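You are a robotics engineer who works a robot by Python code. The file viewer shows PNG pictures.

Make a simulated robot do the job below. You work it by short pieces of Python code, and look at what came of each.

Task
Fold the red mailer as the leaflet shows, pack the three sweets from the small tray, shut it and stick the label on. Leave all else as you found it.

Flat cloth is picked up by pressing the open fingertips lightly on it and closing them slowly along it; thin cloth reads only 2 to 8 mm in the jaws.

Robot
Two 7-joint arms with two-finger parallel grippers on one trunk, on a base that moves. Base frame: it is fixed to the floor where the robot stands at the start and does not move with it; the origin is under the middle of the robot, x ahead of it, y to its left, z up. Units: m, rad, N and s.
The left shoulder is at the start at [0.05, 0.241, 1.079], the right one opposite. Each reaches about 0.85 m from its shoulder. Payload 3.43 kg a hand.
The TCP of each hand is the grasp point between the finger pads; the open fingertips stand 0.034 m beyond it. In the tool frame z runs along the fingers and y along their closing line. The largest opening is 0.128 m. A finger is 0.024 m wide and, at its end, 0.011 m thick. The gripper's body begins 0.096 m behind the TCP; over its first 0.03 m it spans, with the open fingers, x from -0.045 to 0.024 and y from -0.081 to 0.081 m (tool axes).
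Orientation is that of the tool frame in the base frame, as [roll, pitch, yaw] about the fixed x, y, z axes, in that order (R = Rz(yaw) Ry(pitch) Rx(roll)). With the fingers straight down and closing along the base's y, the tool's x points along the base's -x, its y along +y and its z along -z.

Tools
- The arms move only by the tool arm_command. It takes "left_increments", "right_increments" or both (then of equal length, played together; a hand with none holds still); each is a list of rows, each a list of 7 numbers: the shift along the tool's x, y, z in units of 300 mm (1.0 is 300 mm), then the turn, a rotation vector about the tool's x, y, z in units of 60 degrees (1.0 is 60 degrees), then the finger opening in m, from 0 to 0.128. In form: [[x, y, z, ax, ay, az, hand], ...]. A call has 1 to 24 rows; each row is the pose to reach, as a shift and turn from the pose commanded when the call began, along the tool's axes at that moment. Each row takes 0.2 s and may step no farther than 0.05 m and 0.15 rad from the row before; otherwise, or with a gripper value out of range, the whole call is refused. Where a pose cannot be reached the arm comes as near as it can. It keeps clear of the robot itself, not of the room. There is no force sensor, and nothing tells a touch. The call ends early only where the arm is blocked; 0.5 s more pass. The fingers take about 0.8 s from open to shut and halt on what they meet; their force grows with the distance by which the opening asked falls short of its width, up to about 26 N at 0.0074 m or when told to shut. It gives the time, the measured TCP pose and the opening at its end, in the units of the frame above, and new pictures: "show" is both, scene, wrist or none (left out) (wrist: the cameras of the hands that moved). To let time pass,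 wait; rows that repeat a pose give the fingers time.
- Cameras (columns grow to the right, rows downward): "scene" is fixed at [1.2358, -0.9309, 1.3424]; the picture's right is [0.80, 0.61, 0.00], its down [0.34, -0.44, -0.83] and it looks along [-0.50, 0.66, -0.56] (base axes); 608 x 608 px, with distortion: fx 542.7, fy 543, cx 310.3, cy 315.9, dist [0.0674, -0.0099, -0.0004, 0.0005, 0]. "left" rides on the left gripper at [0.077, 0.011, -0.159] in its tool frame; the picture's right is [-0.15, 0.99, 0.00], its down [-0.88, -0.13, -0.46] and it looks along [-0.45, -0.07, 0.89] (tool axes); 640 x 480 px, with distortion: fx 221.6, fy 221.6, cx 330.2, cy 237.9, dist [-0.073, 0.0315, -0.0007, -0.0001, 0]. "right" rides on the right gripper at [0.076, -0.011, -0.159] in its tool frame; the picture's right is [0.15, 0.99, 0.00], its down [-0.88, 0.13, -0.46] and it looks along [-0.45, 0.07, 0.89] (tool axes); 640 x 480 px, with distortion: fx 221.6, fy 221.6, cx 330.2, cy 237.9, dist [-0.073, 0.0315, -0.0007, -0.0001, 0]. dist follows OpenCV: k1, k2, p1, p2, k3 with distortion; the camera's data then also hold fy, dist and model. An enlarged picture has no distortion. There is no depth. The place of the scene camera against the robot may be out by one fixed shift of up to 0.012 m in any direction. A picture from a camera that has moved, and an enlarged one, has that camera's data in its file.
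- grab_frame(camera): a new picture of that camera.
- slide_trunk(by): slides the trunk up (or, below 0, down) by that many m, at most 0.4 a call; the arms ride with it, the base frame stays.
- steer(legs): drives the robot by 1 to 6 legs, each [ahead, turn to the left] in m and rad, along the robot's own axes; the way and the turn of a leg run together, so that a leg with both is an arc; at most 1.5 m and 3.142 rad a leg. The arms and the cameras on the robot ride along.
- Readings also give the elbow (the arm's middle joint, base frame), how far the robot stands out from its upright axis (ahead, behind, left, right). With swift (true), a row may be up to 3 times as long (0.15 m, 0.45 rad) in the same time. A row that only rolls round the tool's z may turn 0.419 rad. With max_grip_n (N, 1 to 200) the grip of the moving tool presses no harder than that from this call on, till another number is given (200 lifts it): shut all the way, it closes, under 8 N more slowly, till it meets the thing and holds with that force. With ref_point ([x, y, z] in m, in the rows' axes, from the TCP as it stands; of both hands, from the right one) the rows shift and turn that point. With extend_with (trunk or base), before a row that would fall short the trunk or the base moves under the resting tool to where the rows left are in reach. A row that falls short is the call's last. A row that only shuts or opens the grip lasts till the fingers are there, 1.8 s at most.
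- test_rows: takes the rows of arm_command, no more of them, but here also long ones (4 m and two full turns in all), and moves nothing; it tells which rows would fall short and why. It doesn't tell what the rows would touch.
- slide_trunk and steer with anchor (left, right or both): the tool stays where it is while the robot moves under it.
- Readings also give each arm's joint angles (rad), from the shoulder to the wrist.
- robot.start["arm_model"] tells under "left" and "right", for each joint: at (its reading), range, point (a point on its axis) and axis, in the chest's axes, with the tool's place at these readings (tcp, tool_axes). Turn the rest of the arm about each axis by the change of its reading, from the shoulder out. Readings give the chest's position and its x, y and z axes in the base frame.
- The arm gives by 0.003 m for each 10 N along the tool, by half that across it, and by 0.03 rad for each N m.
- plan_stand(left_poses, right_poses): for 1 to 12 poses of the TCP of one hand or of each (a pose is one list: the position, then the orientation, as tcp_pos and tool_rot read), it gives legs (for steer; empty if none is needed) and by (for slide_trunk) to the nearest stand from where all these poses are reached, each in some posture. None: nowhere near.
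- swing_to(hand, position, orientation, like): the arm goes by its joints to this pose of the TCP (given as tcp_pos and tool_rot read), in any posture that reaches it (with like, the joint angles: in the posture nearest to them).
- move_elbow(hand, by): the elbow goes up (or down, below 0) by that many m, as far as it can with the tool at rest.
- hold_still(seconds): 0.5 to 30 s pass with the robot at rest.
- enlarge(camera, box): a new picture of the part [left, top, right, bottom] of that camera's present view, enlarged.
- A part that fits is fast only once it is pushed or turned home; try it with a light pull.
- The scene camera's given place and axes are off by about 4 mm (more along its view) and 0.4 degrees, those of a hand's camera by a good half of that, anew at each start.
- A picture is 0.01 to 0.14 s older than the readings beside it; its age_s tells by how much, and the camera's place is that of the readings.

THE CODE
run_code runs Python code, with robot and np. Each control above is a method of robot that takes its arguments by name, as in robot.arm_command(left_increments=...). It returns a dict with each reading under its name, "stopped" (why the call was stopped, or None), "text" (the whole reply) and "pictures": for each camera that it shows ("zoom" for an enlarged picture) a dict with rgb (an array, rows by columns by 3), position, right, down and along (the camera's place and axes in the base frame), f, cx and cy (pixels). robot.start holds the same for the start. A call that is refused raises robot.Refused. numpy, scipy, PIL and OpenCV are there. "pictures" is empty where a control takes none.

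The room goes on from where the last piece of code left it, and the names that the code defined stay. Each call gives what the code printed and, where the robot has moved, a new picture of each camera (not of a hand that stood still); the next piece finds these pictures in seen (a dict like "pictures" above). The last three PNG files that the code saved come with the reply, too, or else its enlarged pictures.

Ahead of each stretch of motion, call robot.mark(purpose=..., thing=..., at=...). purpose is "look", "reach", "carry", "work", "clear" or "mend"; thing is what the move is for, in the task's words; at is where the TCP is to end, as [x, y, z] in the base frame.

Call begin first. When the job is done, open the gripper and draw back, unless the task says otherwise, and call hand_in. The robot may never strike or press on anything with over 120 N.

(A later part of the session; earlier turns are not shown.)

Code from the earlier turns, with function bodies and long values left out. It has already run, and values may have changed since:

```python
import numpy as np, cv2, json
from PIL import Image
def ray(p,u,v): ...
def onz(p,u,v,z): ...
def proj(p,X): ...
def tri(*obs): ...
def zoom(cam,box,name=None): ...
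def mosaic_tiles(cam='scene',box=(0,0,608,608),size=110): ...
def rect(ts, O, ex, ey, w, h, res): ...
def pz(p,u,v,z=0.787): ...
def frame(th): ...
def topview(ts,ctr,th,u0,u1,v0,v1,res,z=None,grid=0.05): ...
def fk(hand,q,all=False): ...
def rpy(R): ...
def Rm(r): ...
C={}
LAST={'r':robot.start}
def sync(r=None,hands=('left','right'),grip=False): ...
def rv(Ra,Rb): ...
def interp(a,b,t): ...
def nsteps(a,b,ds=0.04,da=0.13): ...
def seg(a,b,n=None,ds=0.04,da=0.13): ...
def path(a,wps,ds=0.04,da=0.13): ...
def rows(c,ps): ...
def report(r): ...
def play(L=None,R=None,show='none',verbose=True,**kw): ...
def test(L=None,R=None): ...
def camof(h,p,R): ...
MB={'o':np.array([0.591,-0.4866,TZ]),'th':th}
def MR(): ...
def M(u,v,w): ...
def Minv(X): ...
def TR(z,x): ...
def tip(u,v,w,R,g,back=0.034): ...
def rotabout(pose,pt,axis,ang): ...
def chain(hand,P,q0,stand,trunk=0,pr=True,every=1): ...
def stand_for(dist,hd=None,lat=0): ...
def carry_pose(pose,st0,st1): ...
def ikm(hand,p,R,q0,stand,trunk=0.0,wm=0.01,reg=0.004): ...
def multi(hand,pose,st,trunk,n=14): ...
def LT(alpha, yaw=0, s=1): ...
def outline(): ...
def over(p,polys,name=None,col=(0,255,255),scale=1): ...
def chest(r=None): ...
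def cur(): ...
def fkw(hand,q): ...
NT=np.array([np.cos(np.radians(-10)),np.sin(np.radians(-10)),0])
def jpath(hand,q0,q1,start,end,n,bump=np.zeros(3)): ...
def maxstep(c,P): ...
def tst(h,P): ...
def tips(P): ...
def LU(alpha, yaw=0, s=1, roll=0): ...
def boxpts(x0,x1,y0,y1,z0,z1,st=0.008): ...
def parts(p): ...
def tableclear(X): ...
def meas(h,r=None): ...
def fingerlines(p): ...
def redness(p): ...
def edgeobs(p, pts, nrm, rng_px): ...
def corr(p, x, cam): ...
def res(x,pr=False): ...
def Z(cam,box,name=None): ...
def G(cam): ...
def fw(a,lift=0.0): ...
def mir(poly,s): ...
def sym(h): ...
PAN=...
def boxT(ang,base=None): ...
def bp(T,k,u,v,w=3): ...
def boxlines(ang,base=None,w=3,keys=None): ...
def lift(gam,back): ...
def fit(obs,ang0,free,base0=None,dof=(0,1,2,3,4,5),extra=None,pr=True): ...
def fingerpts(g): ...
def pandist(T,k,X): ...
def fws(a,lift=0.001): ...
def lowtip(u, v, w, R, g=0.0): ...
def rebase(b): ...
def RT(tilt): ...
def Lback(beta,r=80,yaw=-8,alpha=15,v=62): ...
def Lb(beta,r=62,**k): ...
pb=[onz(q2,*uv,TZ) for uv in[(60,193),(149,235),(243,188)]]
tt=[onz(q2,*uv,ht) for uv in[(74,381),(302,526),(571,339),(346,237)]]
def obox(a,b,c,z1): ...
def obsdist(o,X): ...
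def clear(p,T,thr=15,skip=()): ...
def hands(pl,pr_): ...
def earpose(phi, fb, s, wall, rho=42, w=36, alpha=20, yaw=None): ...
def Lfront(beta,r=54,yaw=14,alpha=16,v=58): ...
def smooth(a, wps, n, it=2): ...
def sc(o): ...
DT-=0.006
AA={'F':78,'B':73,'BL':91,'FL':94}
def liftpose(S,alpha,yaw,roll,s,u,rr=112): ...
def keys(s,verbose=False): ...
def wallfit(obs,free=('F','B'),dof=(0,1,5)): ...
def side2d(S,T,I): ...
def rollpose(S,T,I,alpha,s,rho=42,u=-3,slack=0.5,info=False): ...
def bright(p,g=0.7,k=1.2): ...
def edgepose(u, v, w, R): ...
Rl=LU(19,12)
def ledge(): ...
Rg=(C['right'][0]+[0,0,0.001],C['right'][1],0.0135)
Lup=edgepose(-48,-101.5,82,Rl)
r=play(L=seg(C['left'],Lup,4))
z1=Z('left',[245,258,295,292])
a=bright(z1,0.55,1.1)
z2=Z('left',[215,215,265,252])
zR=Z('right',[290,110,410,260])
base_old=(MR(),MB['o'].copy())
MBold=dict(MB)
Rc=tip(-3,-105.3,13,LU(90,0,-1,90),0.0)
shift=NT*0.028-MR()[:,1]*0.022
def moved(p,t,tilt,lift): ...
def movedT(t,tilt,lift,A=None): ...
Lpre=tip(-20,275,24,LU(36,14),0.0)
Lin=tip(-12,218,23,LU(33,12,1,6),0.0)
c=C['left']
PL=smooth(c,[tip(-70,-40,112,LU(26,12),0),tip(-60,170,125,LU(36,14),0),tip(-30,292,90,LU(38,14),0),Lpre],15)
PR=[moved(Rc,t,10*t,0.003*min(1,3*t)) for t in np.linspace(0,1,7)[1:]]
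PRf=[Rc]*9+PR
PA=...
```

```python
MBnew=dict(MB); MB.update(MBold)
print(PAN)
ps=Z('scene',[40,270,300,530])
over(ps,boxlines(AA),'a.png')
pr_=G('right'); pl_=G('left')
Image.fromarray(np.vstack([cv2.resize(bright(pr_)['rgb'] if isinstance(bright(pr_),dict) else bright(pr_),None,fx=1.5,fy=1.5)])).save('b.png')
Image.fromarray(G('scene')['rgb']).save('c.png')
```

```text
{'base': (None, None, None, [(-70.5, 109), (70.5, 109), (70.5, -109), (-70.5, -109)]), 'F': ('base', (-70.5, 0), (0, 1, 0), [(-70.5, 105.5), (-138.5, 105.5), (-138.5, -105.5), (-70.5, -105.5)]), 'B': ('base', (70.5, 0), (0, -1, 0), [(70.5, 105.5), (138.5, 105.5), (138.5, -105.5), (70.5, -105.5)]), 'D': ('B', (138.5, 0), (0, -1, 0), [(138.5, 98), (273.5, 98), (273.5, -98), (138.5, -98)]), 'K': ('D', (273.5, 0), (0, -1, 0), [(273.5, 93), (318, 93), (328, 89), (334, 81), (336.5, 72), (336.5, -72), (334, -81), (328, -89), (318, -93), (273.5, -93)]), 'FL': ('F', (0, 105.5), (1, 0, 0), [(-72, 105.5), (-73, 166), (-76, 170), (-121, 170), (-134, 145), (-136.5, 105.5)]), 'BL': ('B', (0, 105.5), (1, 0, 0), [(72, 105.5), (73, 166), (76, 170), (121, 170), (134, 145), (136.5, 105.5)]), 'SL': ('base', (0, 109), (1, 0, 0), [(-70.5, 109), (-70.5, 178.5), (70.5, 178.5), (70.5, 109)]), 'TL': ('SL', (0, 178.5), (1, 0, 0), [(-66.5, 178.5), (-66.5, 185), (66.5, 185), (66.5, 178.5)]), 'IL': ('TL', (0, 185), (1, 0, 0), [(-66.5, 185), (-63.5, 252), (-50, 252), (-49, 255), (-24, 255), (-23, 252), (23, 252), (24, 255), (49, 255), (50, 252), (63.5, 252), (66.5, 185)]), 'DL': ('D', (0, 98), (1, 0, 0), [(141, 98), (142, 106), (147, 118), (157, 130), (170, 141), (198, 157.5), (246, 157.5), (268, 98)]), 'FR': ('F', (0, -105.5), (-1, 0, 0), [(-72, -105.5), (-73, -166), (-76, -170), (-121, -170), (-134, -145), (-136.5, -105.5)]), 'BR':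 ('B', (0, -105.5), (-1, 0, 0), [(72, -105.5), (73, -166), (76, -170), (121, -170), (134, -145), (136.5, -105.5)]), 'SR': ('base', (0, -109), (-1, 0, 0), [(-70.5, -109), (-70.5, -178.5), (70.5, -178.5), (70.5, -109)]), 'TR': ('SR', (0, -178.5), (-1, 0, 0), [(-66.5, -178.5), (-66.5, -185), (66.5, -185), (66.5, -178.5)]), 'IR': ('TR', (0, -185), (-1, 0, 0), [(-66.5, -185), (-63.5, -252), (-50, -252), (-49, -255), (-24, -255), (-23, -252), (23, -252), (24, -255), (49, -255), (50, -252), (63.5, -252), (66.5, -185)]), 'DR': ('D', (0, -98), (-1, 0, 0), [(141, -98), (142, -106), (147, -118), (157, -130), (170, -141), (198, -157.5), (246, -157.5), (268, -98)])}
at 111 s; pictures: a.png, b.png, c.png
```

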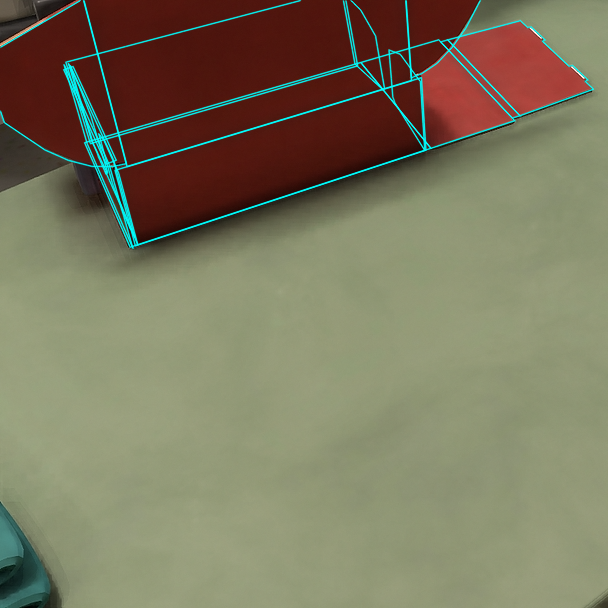

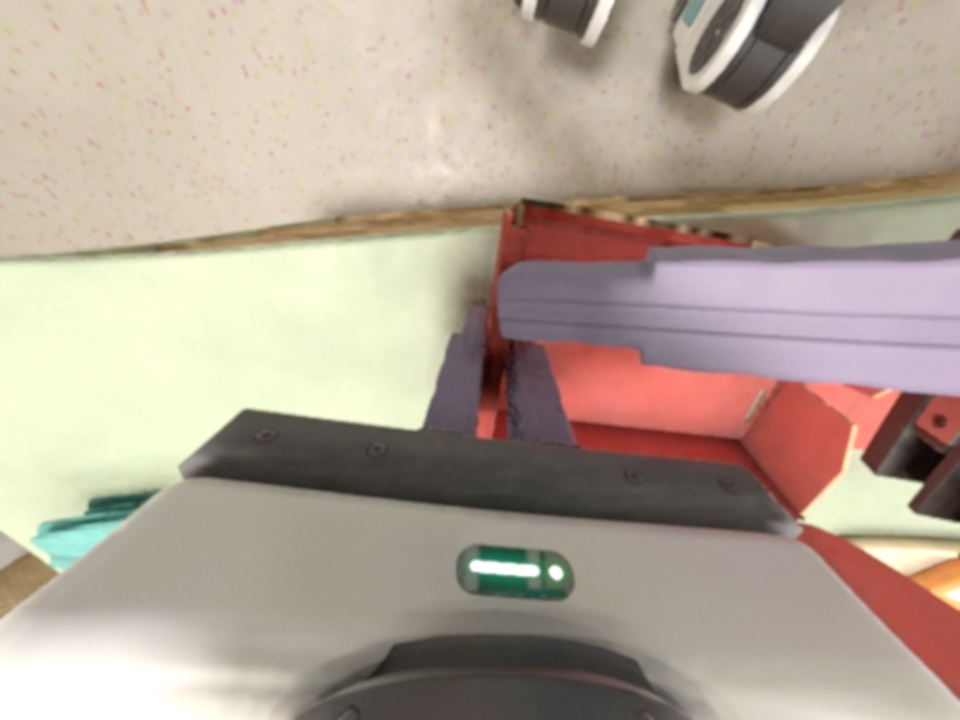

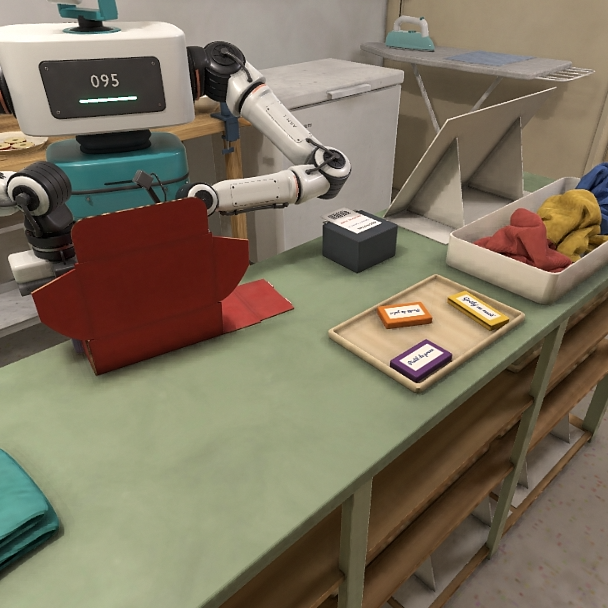

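```python
MB.update(MBnew)
Rc=(C['right'][0].copy(),C['right'][1].copy(),0.0)
def liftpose(S,alpha,yaw,roll,s,u,rr=112):
    H0,d0,n0,_,_,_=side2d(S,0,0); c=H0+rr*d0+13.5*n0
    return tip(u,s*c[0],c[1],LU(alpha,yaw,s,roll),0,back=0.026)
n=10
PA=[liftpose(20+52*t,33-7*t,11-10*t,13+71*t,1,-10+7*t) for t in np.linspace(0,1,n)]
KL=[rollpose(S,T_,I,al,1,rho=rho,info=True) for S,T_,I,al,rho in [(76,18,10,24,36),(85,26,14,27,40),(89,38,24,41,42),(89.5,50,35,55,42),(89.5,58,47,66,42),(90,66,59,75,43),(90,74,71,83,44),(90,80,82,89,46)]]
print(len(PL),maxstep(C['left'],PL) if True else '')
for p in [PL[-1],Lin]+PA+KL: print(np.round(Minv(p[0]+p[1][:,2]*0.034)),np.round(p[2],4))
print(tst('left',[PL[4],PL[9],PL[-1],Lin]+PA+KL))
for i,p in enumerate(PR): print(np.round(p[0],4),p[2])
print(np.round(PRf[0],4), np.round(moved(Rc,1,0,0)[0],4))
```

```text
76 18 10 24 gap 20.8 upper [121. 101.] lower r 83
85 26 14 27 gap 54.1 upper [ 90. 109.] lower r 60
89 38 24 41 gap 61.9 upper [70. 97.] lower r 49
89.5 50 35 55 gap 57.7 upper [63. 79.] lower r 45
89.5 58 47 66 gap 51.5 upper [63. 64.] lower r 42
90 66 59 75 gap 44.2 upper [67. 49.] lower r 37
90 74 71 83 gap 33.6 upper [77. 36.] lower r 32
90 80 82 89 gap 22.6 upper [88. 28.] lower r 27
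15 (np.float64(0.0295), np.float64(0.066))
[-20. 275.  24.] 0.0
[-12. 218.  23.] 0.0
[ -9. 212.  23.] 0
[ -8. 209.  34.] 0
[ -7. 205.  44.] 0
[ -7. 199.  55.] 0
[ -6. 193.  64.] 0
[ -5. 186.  73.] 0
[ -5. 178.  81.] 0
[ -4. 169.  89.] 0
[ -4. 159.  95.] 0
[ -3. 149. 100.] 0
[ -3. 125.  91.] 0.0208
[ -3. 103.  85.] 0.0541
[-3. 90. 73.] 0.0619
[-3. 87. 63.] 0.0577
[-3. 87. 54.] 0.0515
[-3. 89. 43.] 0.0442
[-3. 93. 34.] 0.0336
[-3. 99. 27.] 0.0226
every row is in reach
[ 0.5066 -0.5804  0.8291] 0.0
[ 0.5094 -0.5859  0.8307] 0.0
[ 0.5121 -0.5914  0.8308] 0.0
[ 0.5148 -0.5969  0.8308] 0.0
[ 0.5176 -0.6024  0.8308] 0.0
[ 0.5203 -0.6079  0.8307] 0.0
Traceback (most recent call last):
  File "code97", line 13, in <module>
    print(np.round(PRf[0],4), np.round(moved(Rc,1,0,0)[0],4))
          ~~~~~~~~^^^^^^^^^^
ValueError: setting an array element with a sequence. The requested array has an inhomogeneous shape after 1 dimensions. The detected shape was (3,) + inhomogeneous part.
at 111 s; pictures: scene
```

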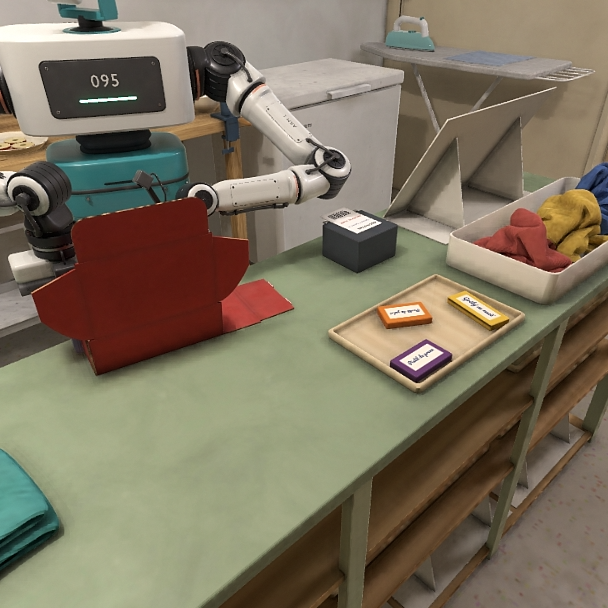

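```python
print(len(PRf)); 
for i,p in enumerate(PRf): print(i,np.round(p[0],4),p[2], np.round(Minv(PL[i][0]+PL[i][1][:,2]*0.034)) if i<len(PL) else '')
prog=[0,0,0,0,0,0,0.12,0.3,0.5,0.7,0.88,1,1,1,1]
PRf=[]
for i,t in enumerate(prog):
    lift=0.003*min(1,t*3); p=moved(Rc,t,10*t,lift); PRf.append(p)
    print(i,clear(PL[i],movedT(t,10*t,lift)),hands(PL[i],p))
print(tst('right',PRf))
Tt=movedT(1,10,0.003); print('panel tip',np.round(Minv(bp(Tt,'IL',0,252,0))), clear(Lin,Tt,20))
```

```text
15
0 [ 0.5039 -0.5749  0.8275] 0.0 [-72. -63. 103.]
1 [ 0.5039 -0.5749  0.8275] 0.0 [-70. -34. 109.]
2 [ 0.5039 -0.5749  0.8275] 0.0 [-68.  -4. 113.]
3 [ 0.5039 -0.5749  0.8275] 0.0 [-67.  25. 116.]
4 [ 0.5039 -0.5749  0.8275] 0.0 [-65.  55. 118.]
5 [ 0.5039 -0.5749  0.8275] 0.0 [-64.  85. 120.]
6 [ 0.5039 -0.5749  0.8275] 0.0 [-62. 115. 120.]
7 [ 0.5039 -0.5749  0.8275] 0.0 [-59. 145. 120.]
8 [ 0.5039 -0.5749  0.8275] 0.0 [-56. 174. 118.]
9 [ 0.5066 -0.5804  0.8291] 0.0 [-51. 203. 114.]
10 [ 0.5094 -0.5859  0.8307] 0.0 [-45. 232. 107.]
11 [ 0.5121 -0.5914  0.8308] 0.0 [-38. 259.  97.]
12 [ 0.5148 -0.5969  0.8308] 0.0 [-30. 281.  80.]
13 [ 0.5176 -0.6024  0.8308] 0.0 [-24. 282.  52.]
14 [ 0.5203 -0.6079  0.8307] 0.0 [-20. 275.  24.]
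0 {} 12
1 {} 12
2 {} 15
3 {} 33
4 {} 60
5 {} 87
6 {} 122
7 {} 159
8 {} 197
9 {} 235
10 {} 271
11 {} 304
12 {} 329
13 {} 336
14 {'finger-table': 15, 'body-printer': 11} 339
every row is in reach
panel tip [  0. 246.  66.] {'finger-table': 13, 'finger-IL': 7}
at 111 s; pictures: scene
```

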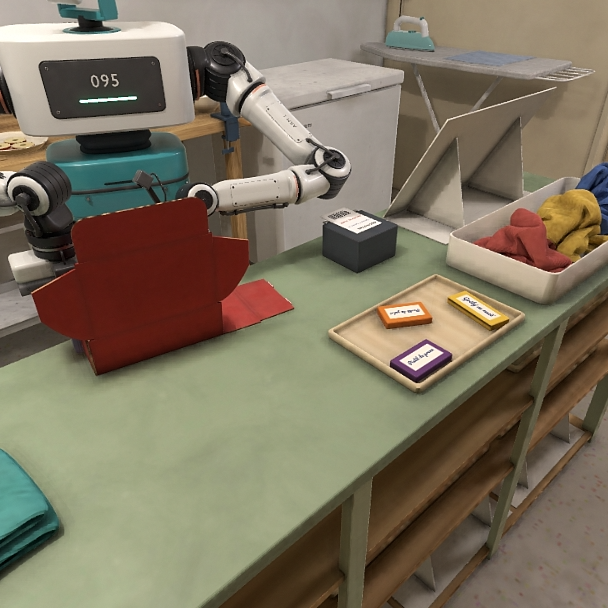

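```python
robot.mark(purpose='reach',thing='left side panel of the red mailer',at=[float(x) for x in PL[-1][0]])
r=play(L=PL,R=PRf)
Tt=movedT(1,10,0.003); bt=(Tt['base'][0],Tt['base'][1])
ps=Z('scene',[60,190,330,460]); over(ps,boxlines(AA,bt),'a.png')
pl_=G('left'); over(pl_,boxlines(AA,bt),'b.png',scale=1.5)
```

```text
t=115.5 stopped=None
 left p=[ 0.6535 -0.2123  0.8239] err(mm)=[ 1.8  1.  -0.6] rot(deg)=[-0.2 -0.1 -0. ] g=0.0001 q=[ 0.98  1.47 -1.44  1.92 -0.74  0.62 -1.4 ]
 right p=[ 0.5191 -0.6069  0.8276] err(mm)=[-1.5  0.2 -0.2] rot(deg)=[ 0.3  0.3 -0.1] g=0.0085 q=[ 1.14  0.55 -1.08  1.48  1.32 -1.67  0.66]
at 116 s; pictures: scene, right, left, a.png, b.png
```

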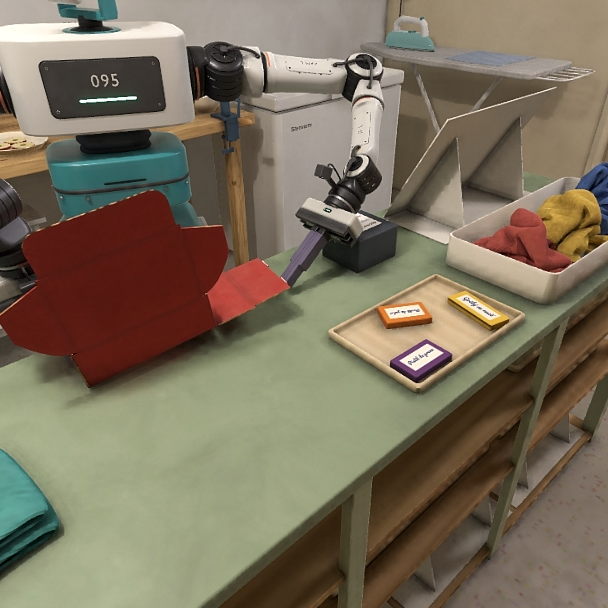

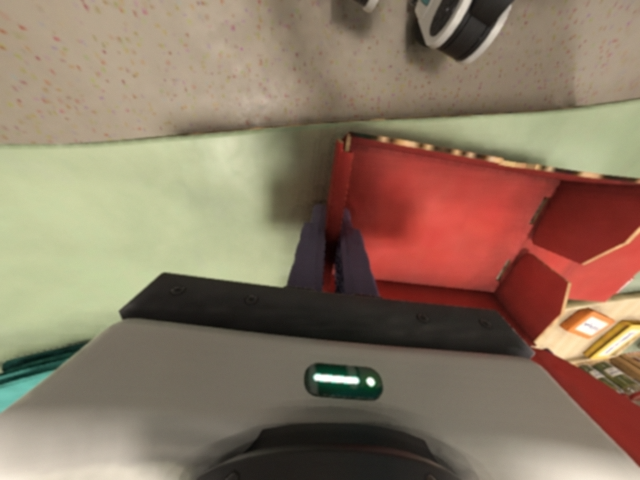

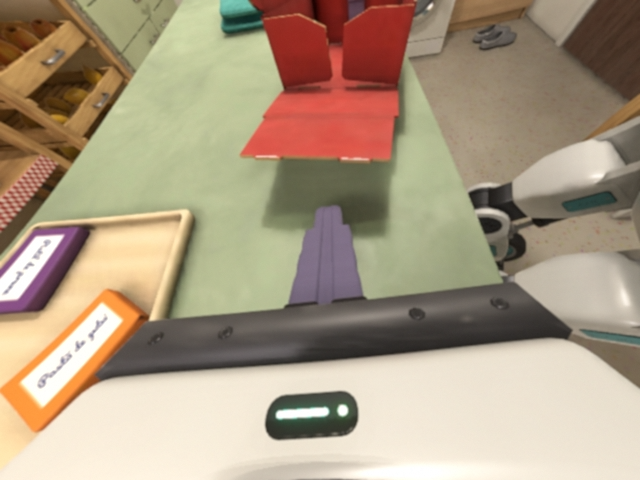

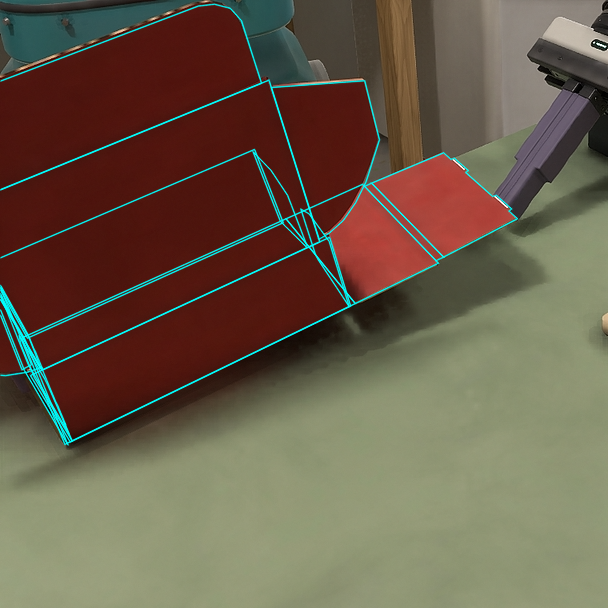

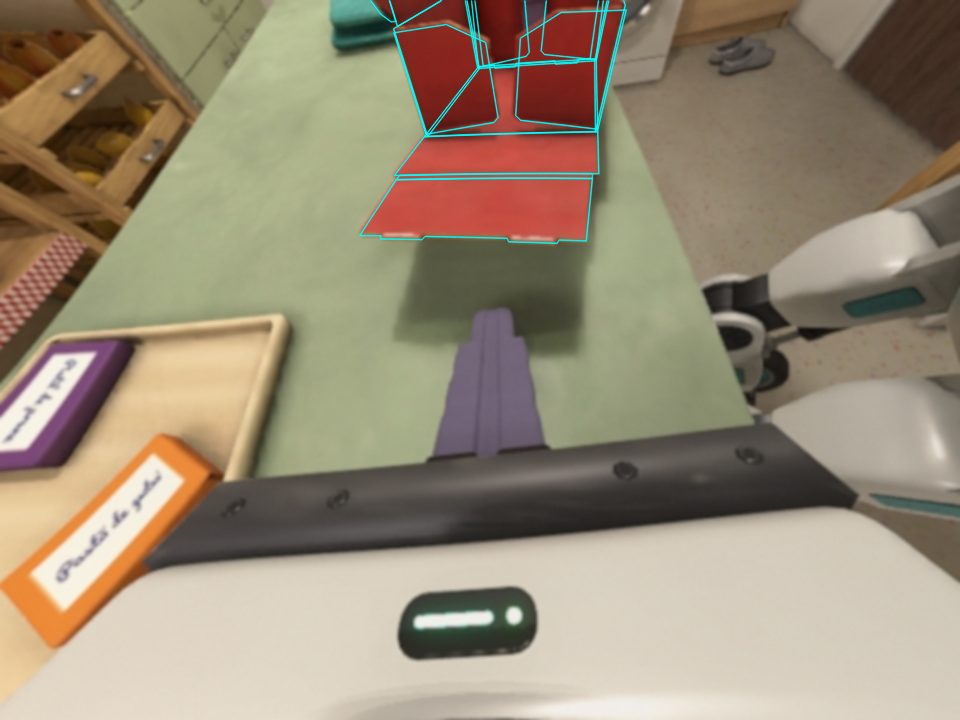

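```python
z1=Z('left',[250,0,430,180]); over(z1,boxlines(AA,bt,keys=['FL','BL','SL','F','B']),'a.png'); Image.fromarray(z1['rgb']).save('b.png')
z2=Z('right',[460,130,640,380]); over(z2,boxlines(AA,bt,keys=['FL','BL','SL','F','B']),'c.png')
```

```text
at 116 s; pictures: a.png, b.png, c.png
```

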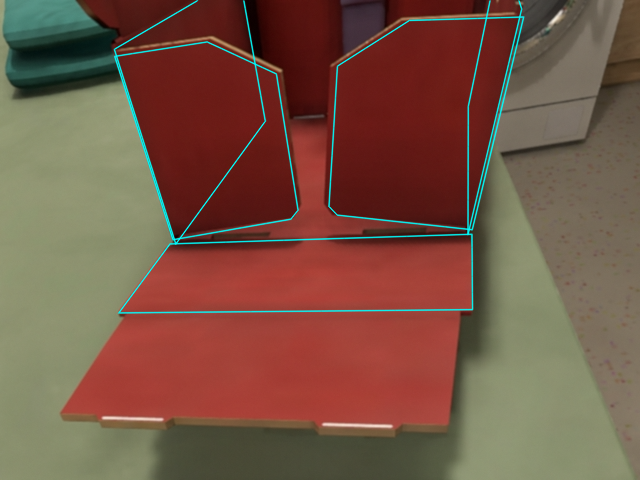

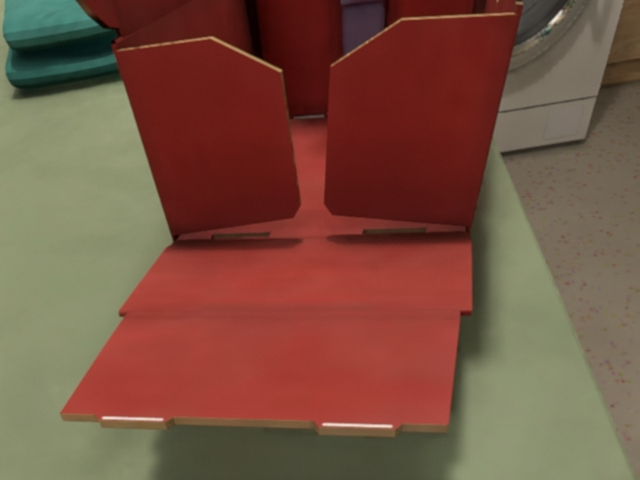

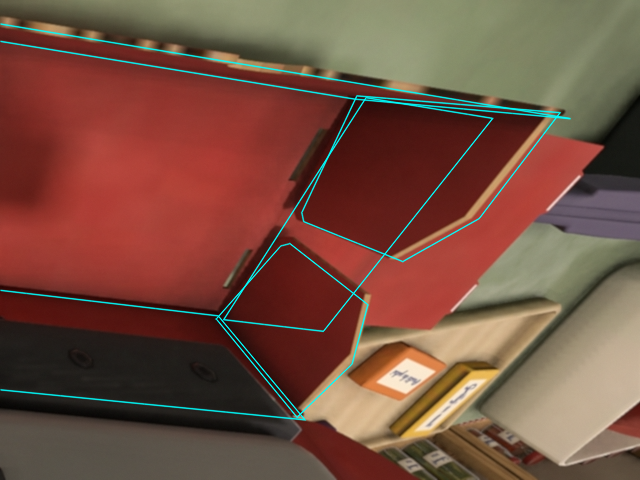

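```python
Rd=moved(Rc,1,0,0)
P=seg(C['left'],Lin,2)+path(Lin,PA+KL[:2],0.04,0.145)
PRd=[C['right'],C['right']]+[moved(Rc,1,10*t,0.003*t) for t in (0.66,0.33,0)]
print(len(P),maxstep(C['left'],P))
for p,S in zip(PA,np.linspace(20,72,10)): print(round(S),clear(p,boxT({**AA,'SL':S}),10))
robot.mark(purpose='work',thing='left side wall of the red mailer',at=[float(x) for x in P[-1][0]])
r=play(L=P,R=PRd)
A={**AA,'SL':85,'TL':26,'IL':14}
ps=Z('scene',[110,180,350,420]); over(ps,boxlines(A),'a.png')
pl_=G('left'); over(pl_,boxlines(A),'b.png',scale=1.5)
pr_=Z('right',[320,90,640,390]); over(pr_,boxlines(A),'c.png')
```

```text
23 (np.float64(0.0283), np.float64(0.132))
20 {'finger-IL': -1}
26 {'finger-IL': -1}
32 {'finger-IL': -1}
37 {'finger-IL': -1}
43 {'finger-IL': -1}
49 {'finger-IL': -1}
55 {'finger-IL': -1}
60 {'finger-IL': -1}
66 {'finger-IL': -1}
72 {'finger-IL': -1}
t=120.5 stopped=None
 left p=[ 0.6112 -0.3785  0.8812] err(mm)=[-0.1  0.4  0.1] rot(deg)=[-0.4 -0.1  0. ] g=0.0541 q=[ 1.02  1.02 -1.26  1.8  -0.92  0.72 -2.74]
 right p=[ 0.5233 -0.5992  0.8245] err(mm)=[-0.2  0.7  0. ] rot(deg)=[ 0.3  0.2 -0.2] g=0.0085 q=[ 1.19  0.46 -1.17  1.49  1.22 -1.75  0.76]
at 120 s; pictures: scene, right, left, a.png, b.png, c.png
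```

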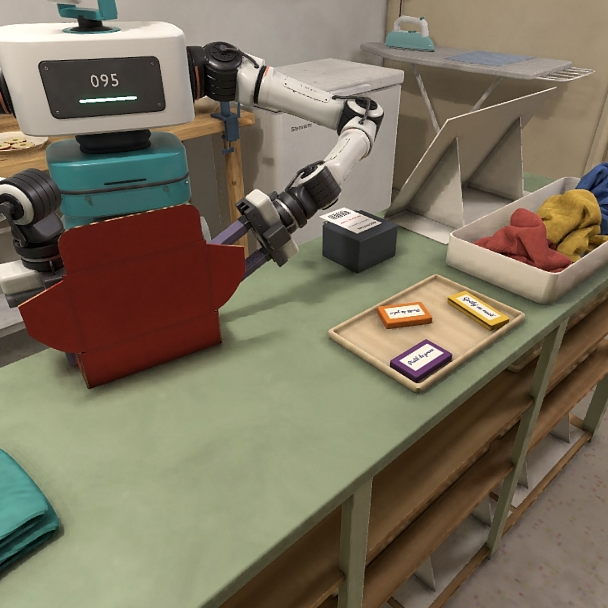

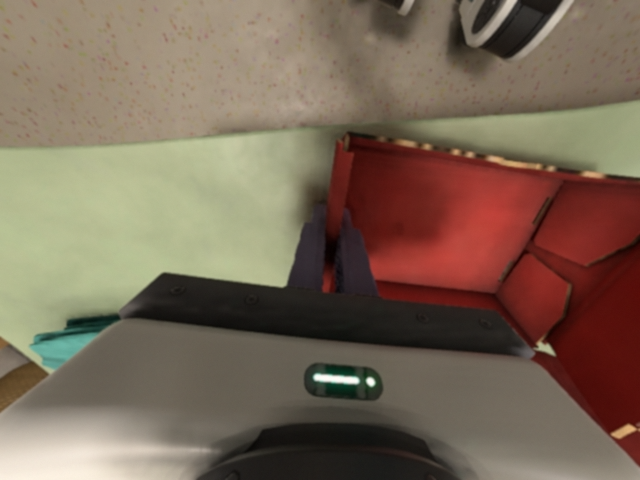

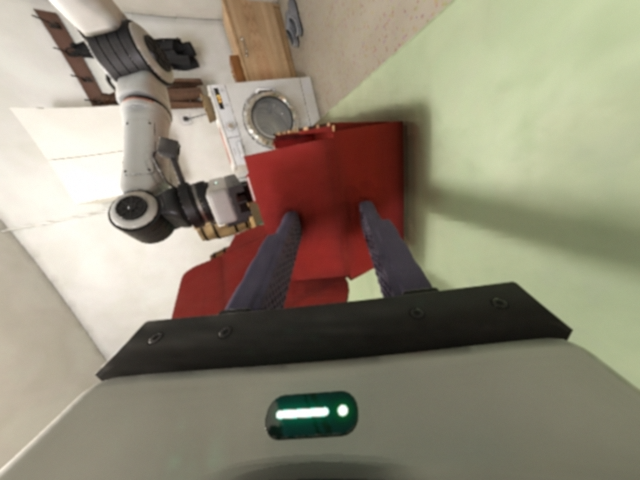

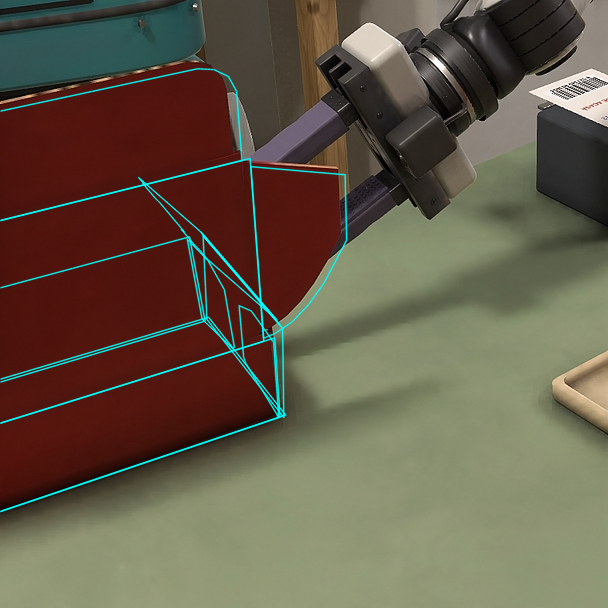

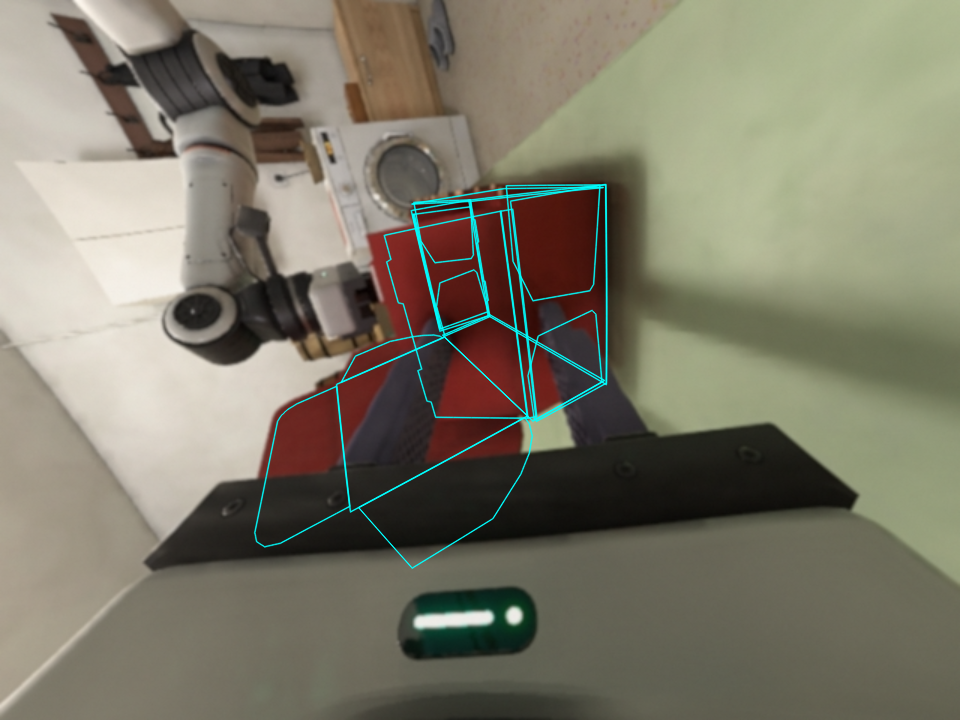

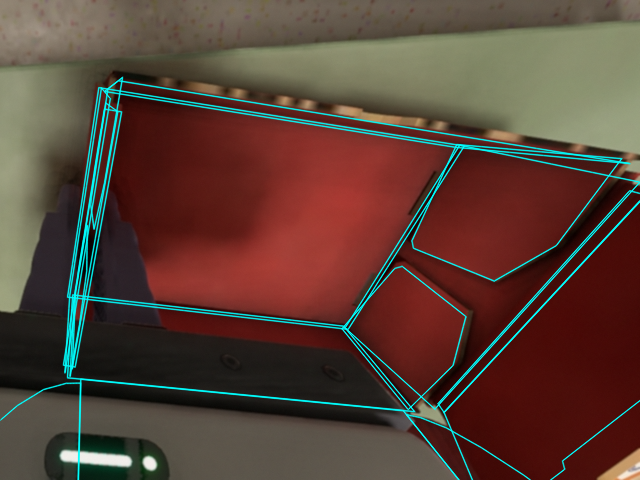

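```python
ps=Z('scene',[60,190,280,410],'a.png')
pl_=Z('left',[220,100,440,320],'b.png')
pr_=Z('right',[440,130,640,460],'c.png')
Image.fromarray(bright(ps)).save('a.png');Image.fromarray(bright(pl_)).save('b.png');Image.fromarray(bright(pr_)).save('c.png')
print(ps['rgb'].shape,pl_['rgb'].shape,pr_['rgb'].shape)
```

```text
(608, 608, 3) (480, 640, 3) (480, 640, 3)
at 120 s; pictures: a.png, b.png, c.png
```

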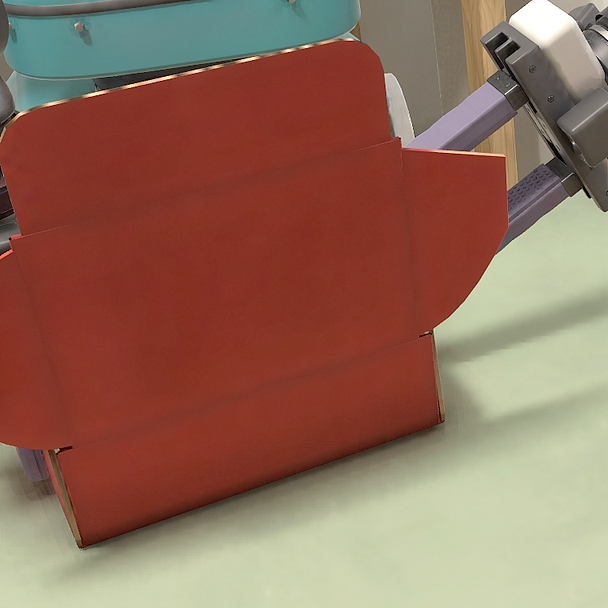

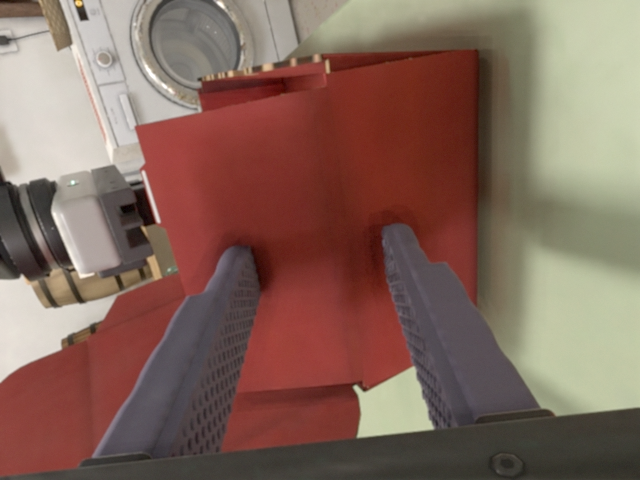

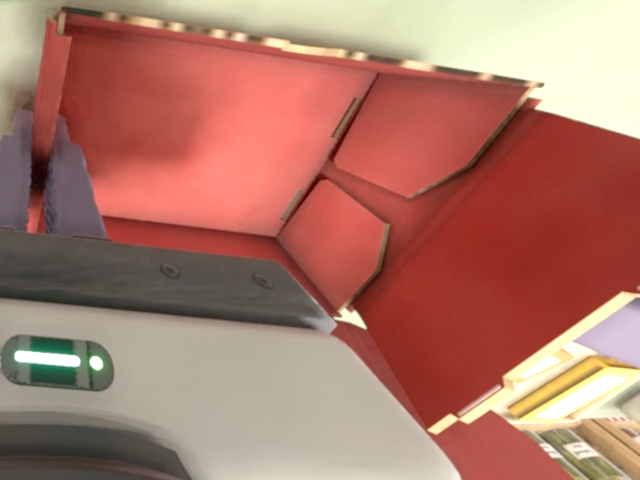

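```python
obs=[(ps,'SR',(70.5,-109,0),(79,547)),(ps,'SL',(70.5,109,0),(444,421)),(ps,'D',(273.5,98,0),(400,139)),(ps,'D',(273.5,-98,0),(11,238)),(ps,'DL',(246,157.5,0),(505,156)),
(pl_,'SL',(-70.5,109,0),(479,50)),(pl_,'SL',(70.5,178.5,0),(365,390)),(pl_,'IL',(-63.5,252,0),(136,126)),(pl_,'F',(-138.5,105.5,0),(328,59)),(pl_,'F',(-138.5,-105.5,0),(202,77)),
(pr_,'F',(-138.5,105.5,0),(543,84)),(pr_,'F',(-138.5,-105.5,0),(63,8)),(pr_,'IL',(63.5,252,3),(428,430)),(pr_,'FL',(-121,170,3),(410,197)),(pr_,'FL',(-134,145,3),(467,165)),(pr_,'BL',(121,170,3),(385,224)),(pr_,'BL',(134,145,3),(377,271)),(pr_,'base',(-51,100,3),(355,98)),(pr_,'base',(-22,100,3),(332,137)),(pr_,'base',(22,100,3),(298,190)),(pr_,'base',(51,100,3),(281,219))]
A1,b1=fit(obs,A,['F','B','FL','BL','SL','TL','IL','D'],extra=lambda T:[0])
print(A1)
```

```text
res SL (70.5, 109, 0) [ 2.2 -0.2]
  res SL (-70.5, 109, 0) [ 0.1 -2.6]
  res SL (70.5, 178.5, 0) [ 1.6 -2.2]
  res F (-138.5, 105.5, 0) [-1.6 -3.1]
  res F (-138.5, -105.5, 0) [-3.   0.3]
{'F': 85.9, 'B': 85.4, 'FL': 87.4, 'BL': 89.0, 'SL': 89.8, 'TL': 19.7, 'IL': 7.1, 'D': 0.0} base at [-2.5 -0.3  1.1] rot [ 0.7 -0.1  0.1] rms 1.15
{'F': np.float64(85.88784951242283), 'B': np.float64(85.37827372123917), 'BL': np.float64(89.00216706683345), 'FL': np.float64(87.44524594735294), 'BR': 90, 'FR': 90, 'SR': 90, 'TR': 86, 'IR': 94, 'SL': np.float64(89.80766384864924), 'TL': np.float64(19.688737420110876), 'IL': np.float64(7.131387152252856), 'D': np.float64(0.005794031375267661)}
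at 120 s; pictures: none, as the robot has not moved
```

```python
AA.update({k:float(A1[k]) for k in('F','B','FL','BL')})
P=path(C['left'],KL[2:5],0.03,0.12)
print(len(P))
robot.mark(purpose='work',thing='left inner wall of the red mailer',at=[float(x) for x in P[-1][0]])
r=play(L=P)
A={**AA,'SL':89.5,'TL':58,'IL':47}
pl_=Z('left',[220,80,440,300]);pr_=Z('right',[440,130,640,460])
Image.fromarray(bright(pl_)).save('b.png');Image.fromarray(bright(pr_)).save('c.png')
over(pr_,boxlines(A,b1,keys=['SL','TL','IL','FL','BL']),'a.png')
```

```text
8
t=122.4 stopped=None
 left p=[ 0.6002 -0.4079  0.8664] err(mm)=[0.8 1.  1.3] rot(deg)=[0.1 0.  0. ] g=0.0517 q=[ 1.53  0.67 -1.61  1.76 -1.48  1.11 -1.92]
 right p=[ 0.5235 -0.599   0.824 ] err(mm)=[ 0.   0.9 -0.5] rot(deg)=[ 0.1  0.5 -0.2] g=0.0085 q=[ 1.19  0.46 -1.18  1.49  1.21 -1.76  0.76]
at 122 s; pictures: scene, left, b.png, c.png, a.png
```

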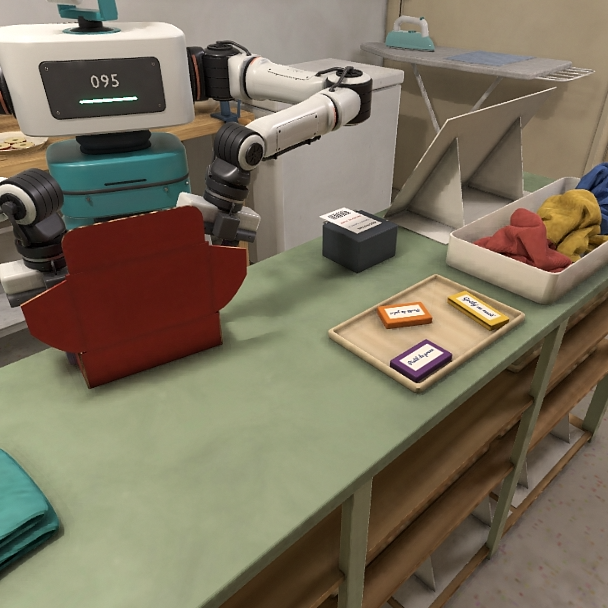

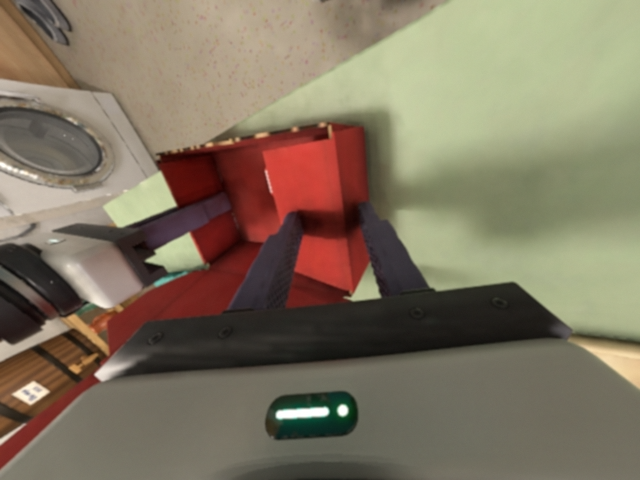

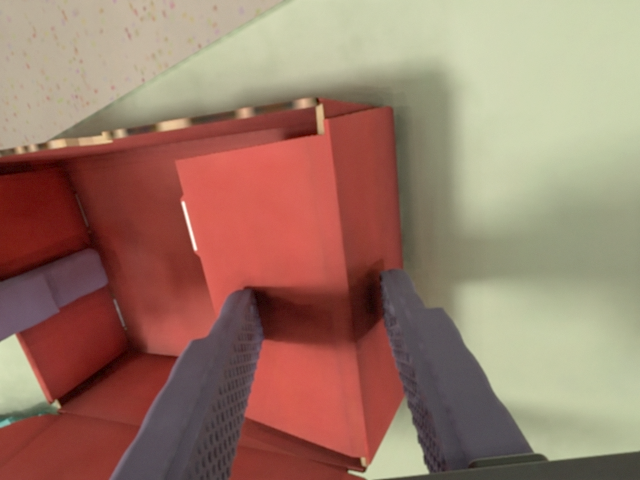

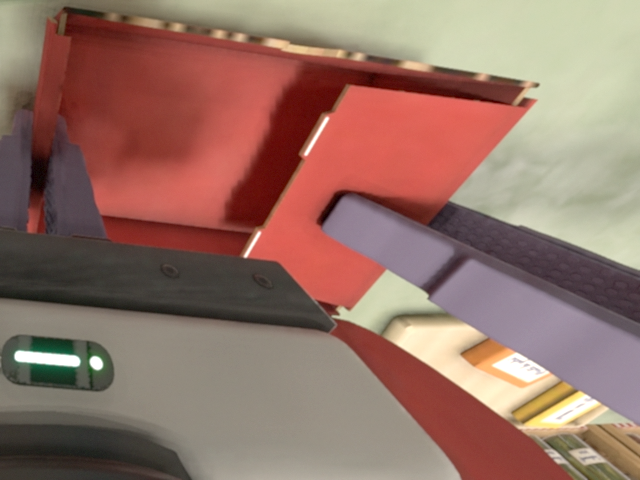

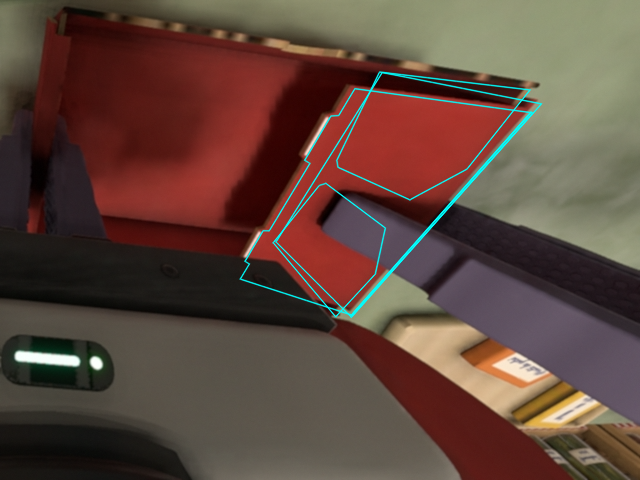

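```python
obs=[(pl_,'SL',(-70.5,178.5,0),(330,118)),(pl_,'SL',(70.5,178.5,0),(368,465)),(pl_,'IL',(-63.5,252,0),(176,161)),(pl_,'SL',(-70.5,109,0),(391,107)),(pl_,'F',(-138.5,105.5,0),(318,98)),
(pr_,'IL',(-63.5,252,0),(350,86)),(pr_,'SL',(-70.5,178.5,0),(536,99)),(pr_,'F',(-138.5,105.5,0),(538,84)),(pr_,'F',(-138.5,-105.5,0),(63,8)),(pr_,'IL',(-24,255,1.5),(300,155)),(pr_,'IL',(-49,255,1.5),(325,112)),(pl_,'base',(-51,-100,3),(82,195)),(pl_,'base',(51,-100,3),(127,329))]
A2,b2=fit(obs,A,['F','SL','TL','IL'],base0=b1,dof=(0,1,3,5))
zz=Z('left',[305,110,365,170]); Image.fromarray(bright(zz)).save('a.png')
zz2=Z('left',[320,270,380,330]); Image.fromarray(bright(zz2)).save('b.png')
```

```text
res SL (-70.5, 178.5, 0) [-2.1 -1.6]
  res IL (-63.5, 252, 0) [ 0.5 -2.5]
  res SL (-70.5, 109, 0) [ 0.6 -3.2]
  res F (-138.5, 105.5, 0) [-1.1 -3.2]
  res SL (-70.5, 178.5, 0) [0.3 3.1]
  res IL (-24, 255, 1.5) [-0.7  3. ]
  res IL (-49, 255, 1.5) [-0.3  2.2]
  res base (-51, -100, 3) [-8.4 -6.3]
  res base (51, -100, 3) [-2.   1.7]
{'F': 85.2, 'SL': 91.8, 'TL': 61.9, 'IL': 41.4} base at [-2.1 -0.3  1.1] rot [-0.5 -0.1  0.3] rms 2.65
at 122 s; pictures: a.png, b.png
```

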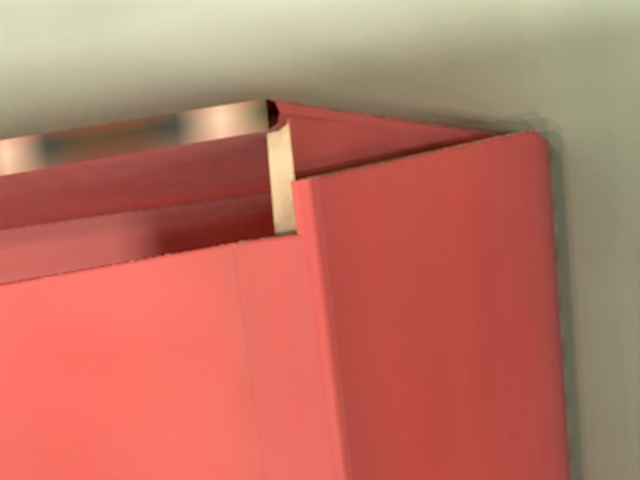

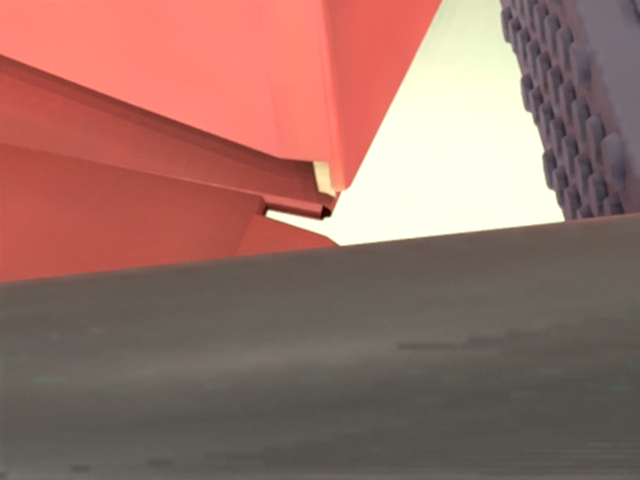

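```python
P=path(C['left'],[KL[5],interp(KL[5],KL[6],0.3)],0.012,0.12)
print(len(P))
r=play(L=P)
pl_=Z('left',[220,80,440,300]);pr_=Z('right',[440,130,640,460])
Image.fromarray(bright(pl_)).save('b.png');Image.fromarray(bright(pr_)).save('c.png')
```

```text
3
t=123.4 stopped=None
 left p=[ 0.6001 -0.4126  0.8555] err(mm)=[ 1.8 -0.9  1.4] rot(deg)=[-0.2 -0.   0. ] g=0.0414 q=[ 1.56  0.52 -1.67  1.67 -1.54  1.25 -1.83]
 right p=[ 0.5234 -0.5993  0.824 ] err(mm)=[-0.1  0.6 -0.5] rot(deg)=[ 0.1  0.5 -0.2] g=0.0085 q=[ 1.18  0.46 -1.18  1.48  1.2  -1.74  0.76]
at 123 s; pictures: scene, left, b.png, c.png
```

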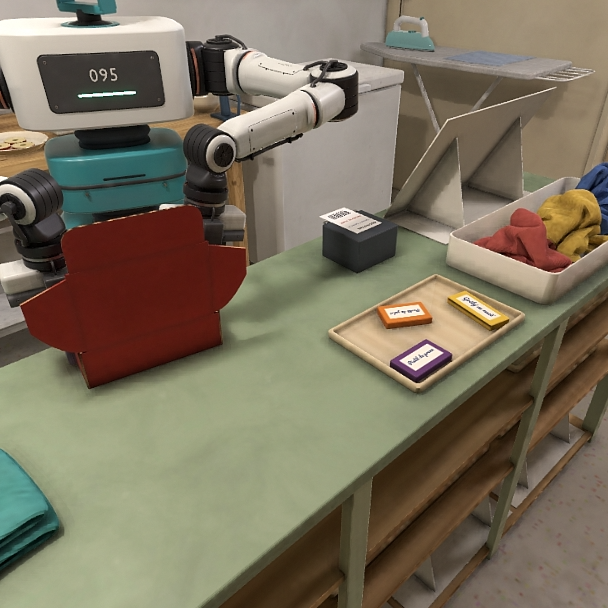

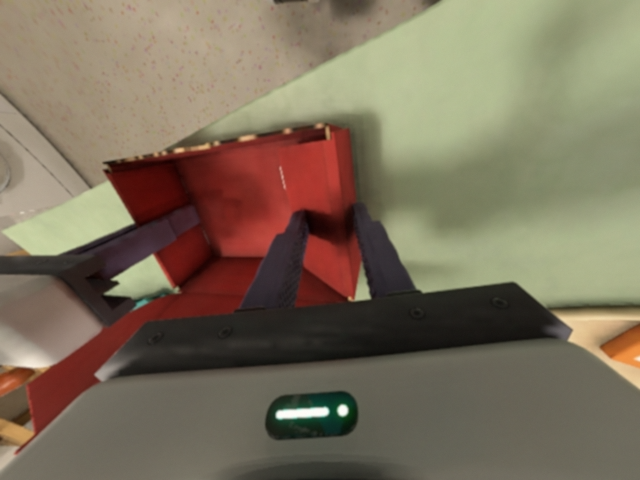

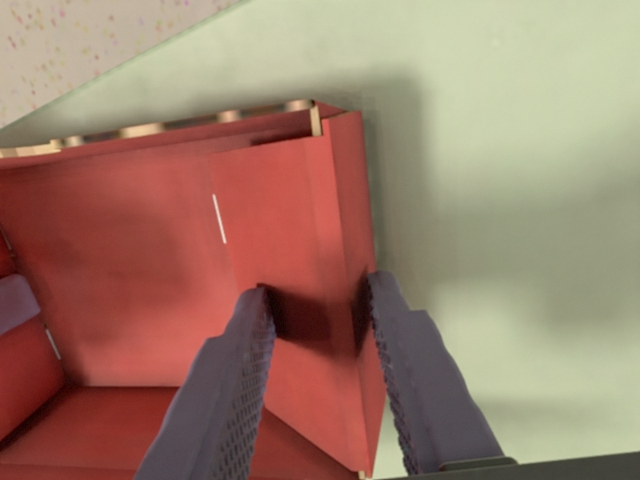

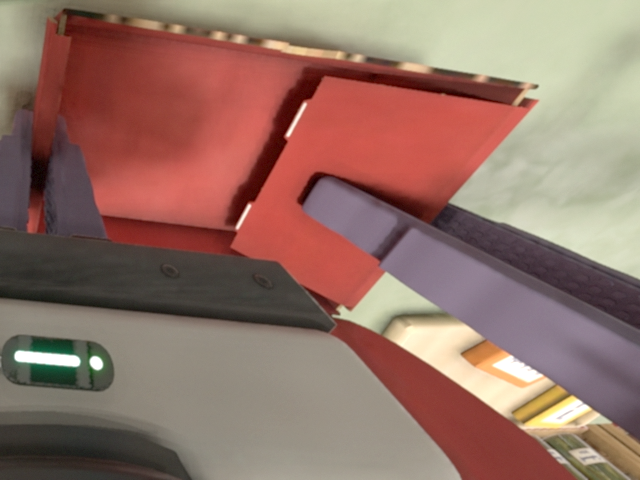

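```python
P=path(C['left'],[KL[6],KL[7]],0.012,0.12)
print(len(P))
r=play(L=P)
pl_=Z('left',[250,90,410,250]);pr_=Z('right',[480,140,640,340])
Image.fromarray(bright(pl_)).save('b.png');Image.fromarray(bright(pr_)).save('c.png')
```

```text
2
t=124.3 stopped=None
 left p=[ 0.5991 -0.4106  0.8431] err(mm)=[ 0.1 -0.7  1.2] rot(deg)=[ 0.1 -0.1  0. ] g=0.0222 q=[ 1.59  0.37 -1.74  1.56 -1.55  1.4  -1.79]
 right p=[ 0.5236 -0.5989  0.824 ] err(mm)=[ 0.1  1.  -0.5] rot(deg)=[ 0.1  0.5 -0.1] g=0.0085 q=[ 1.18  0.46 -1.18  1.48  1.2  -1.74  0.76]
at 124 s; pictures: scene, left, b.png, c.png
```

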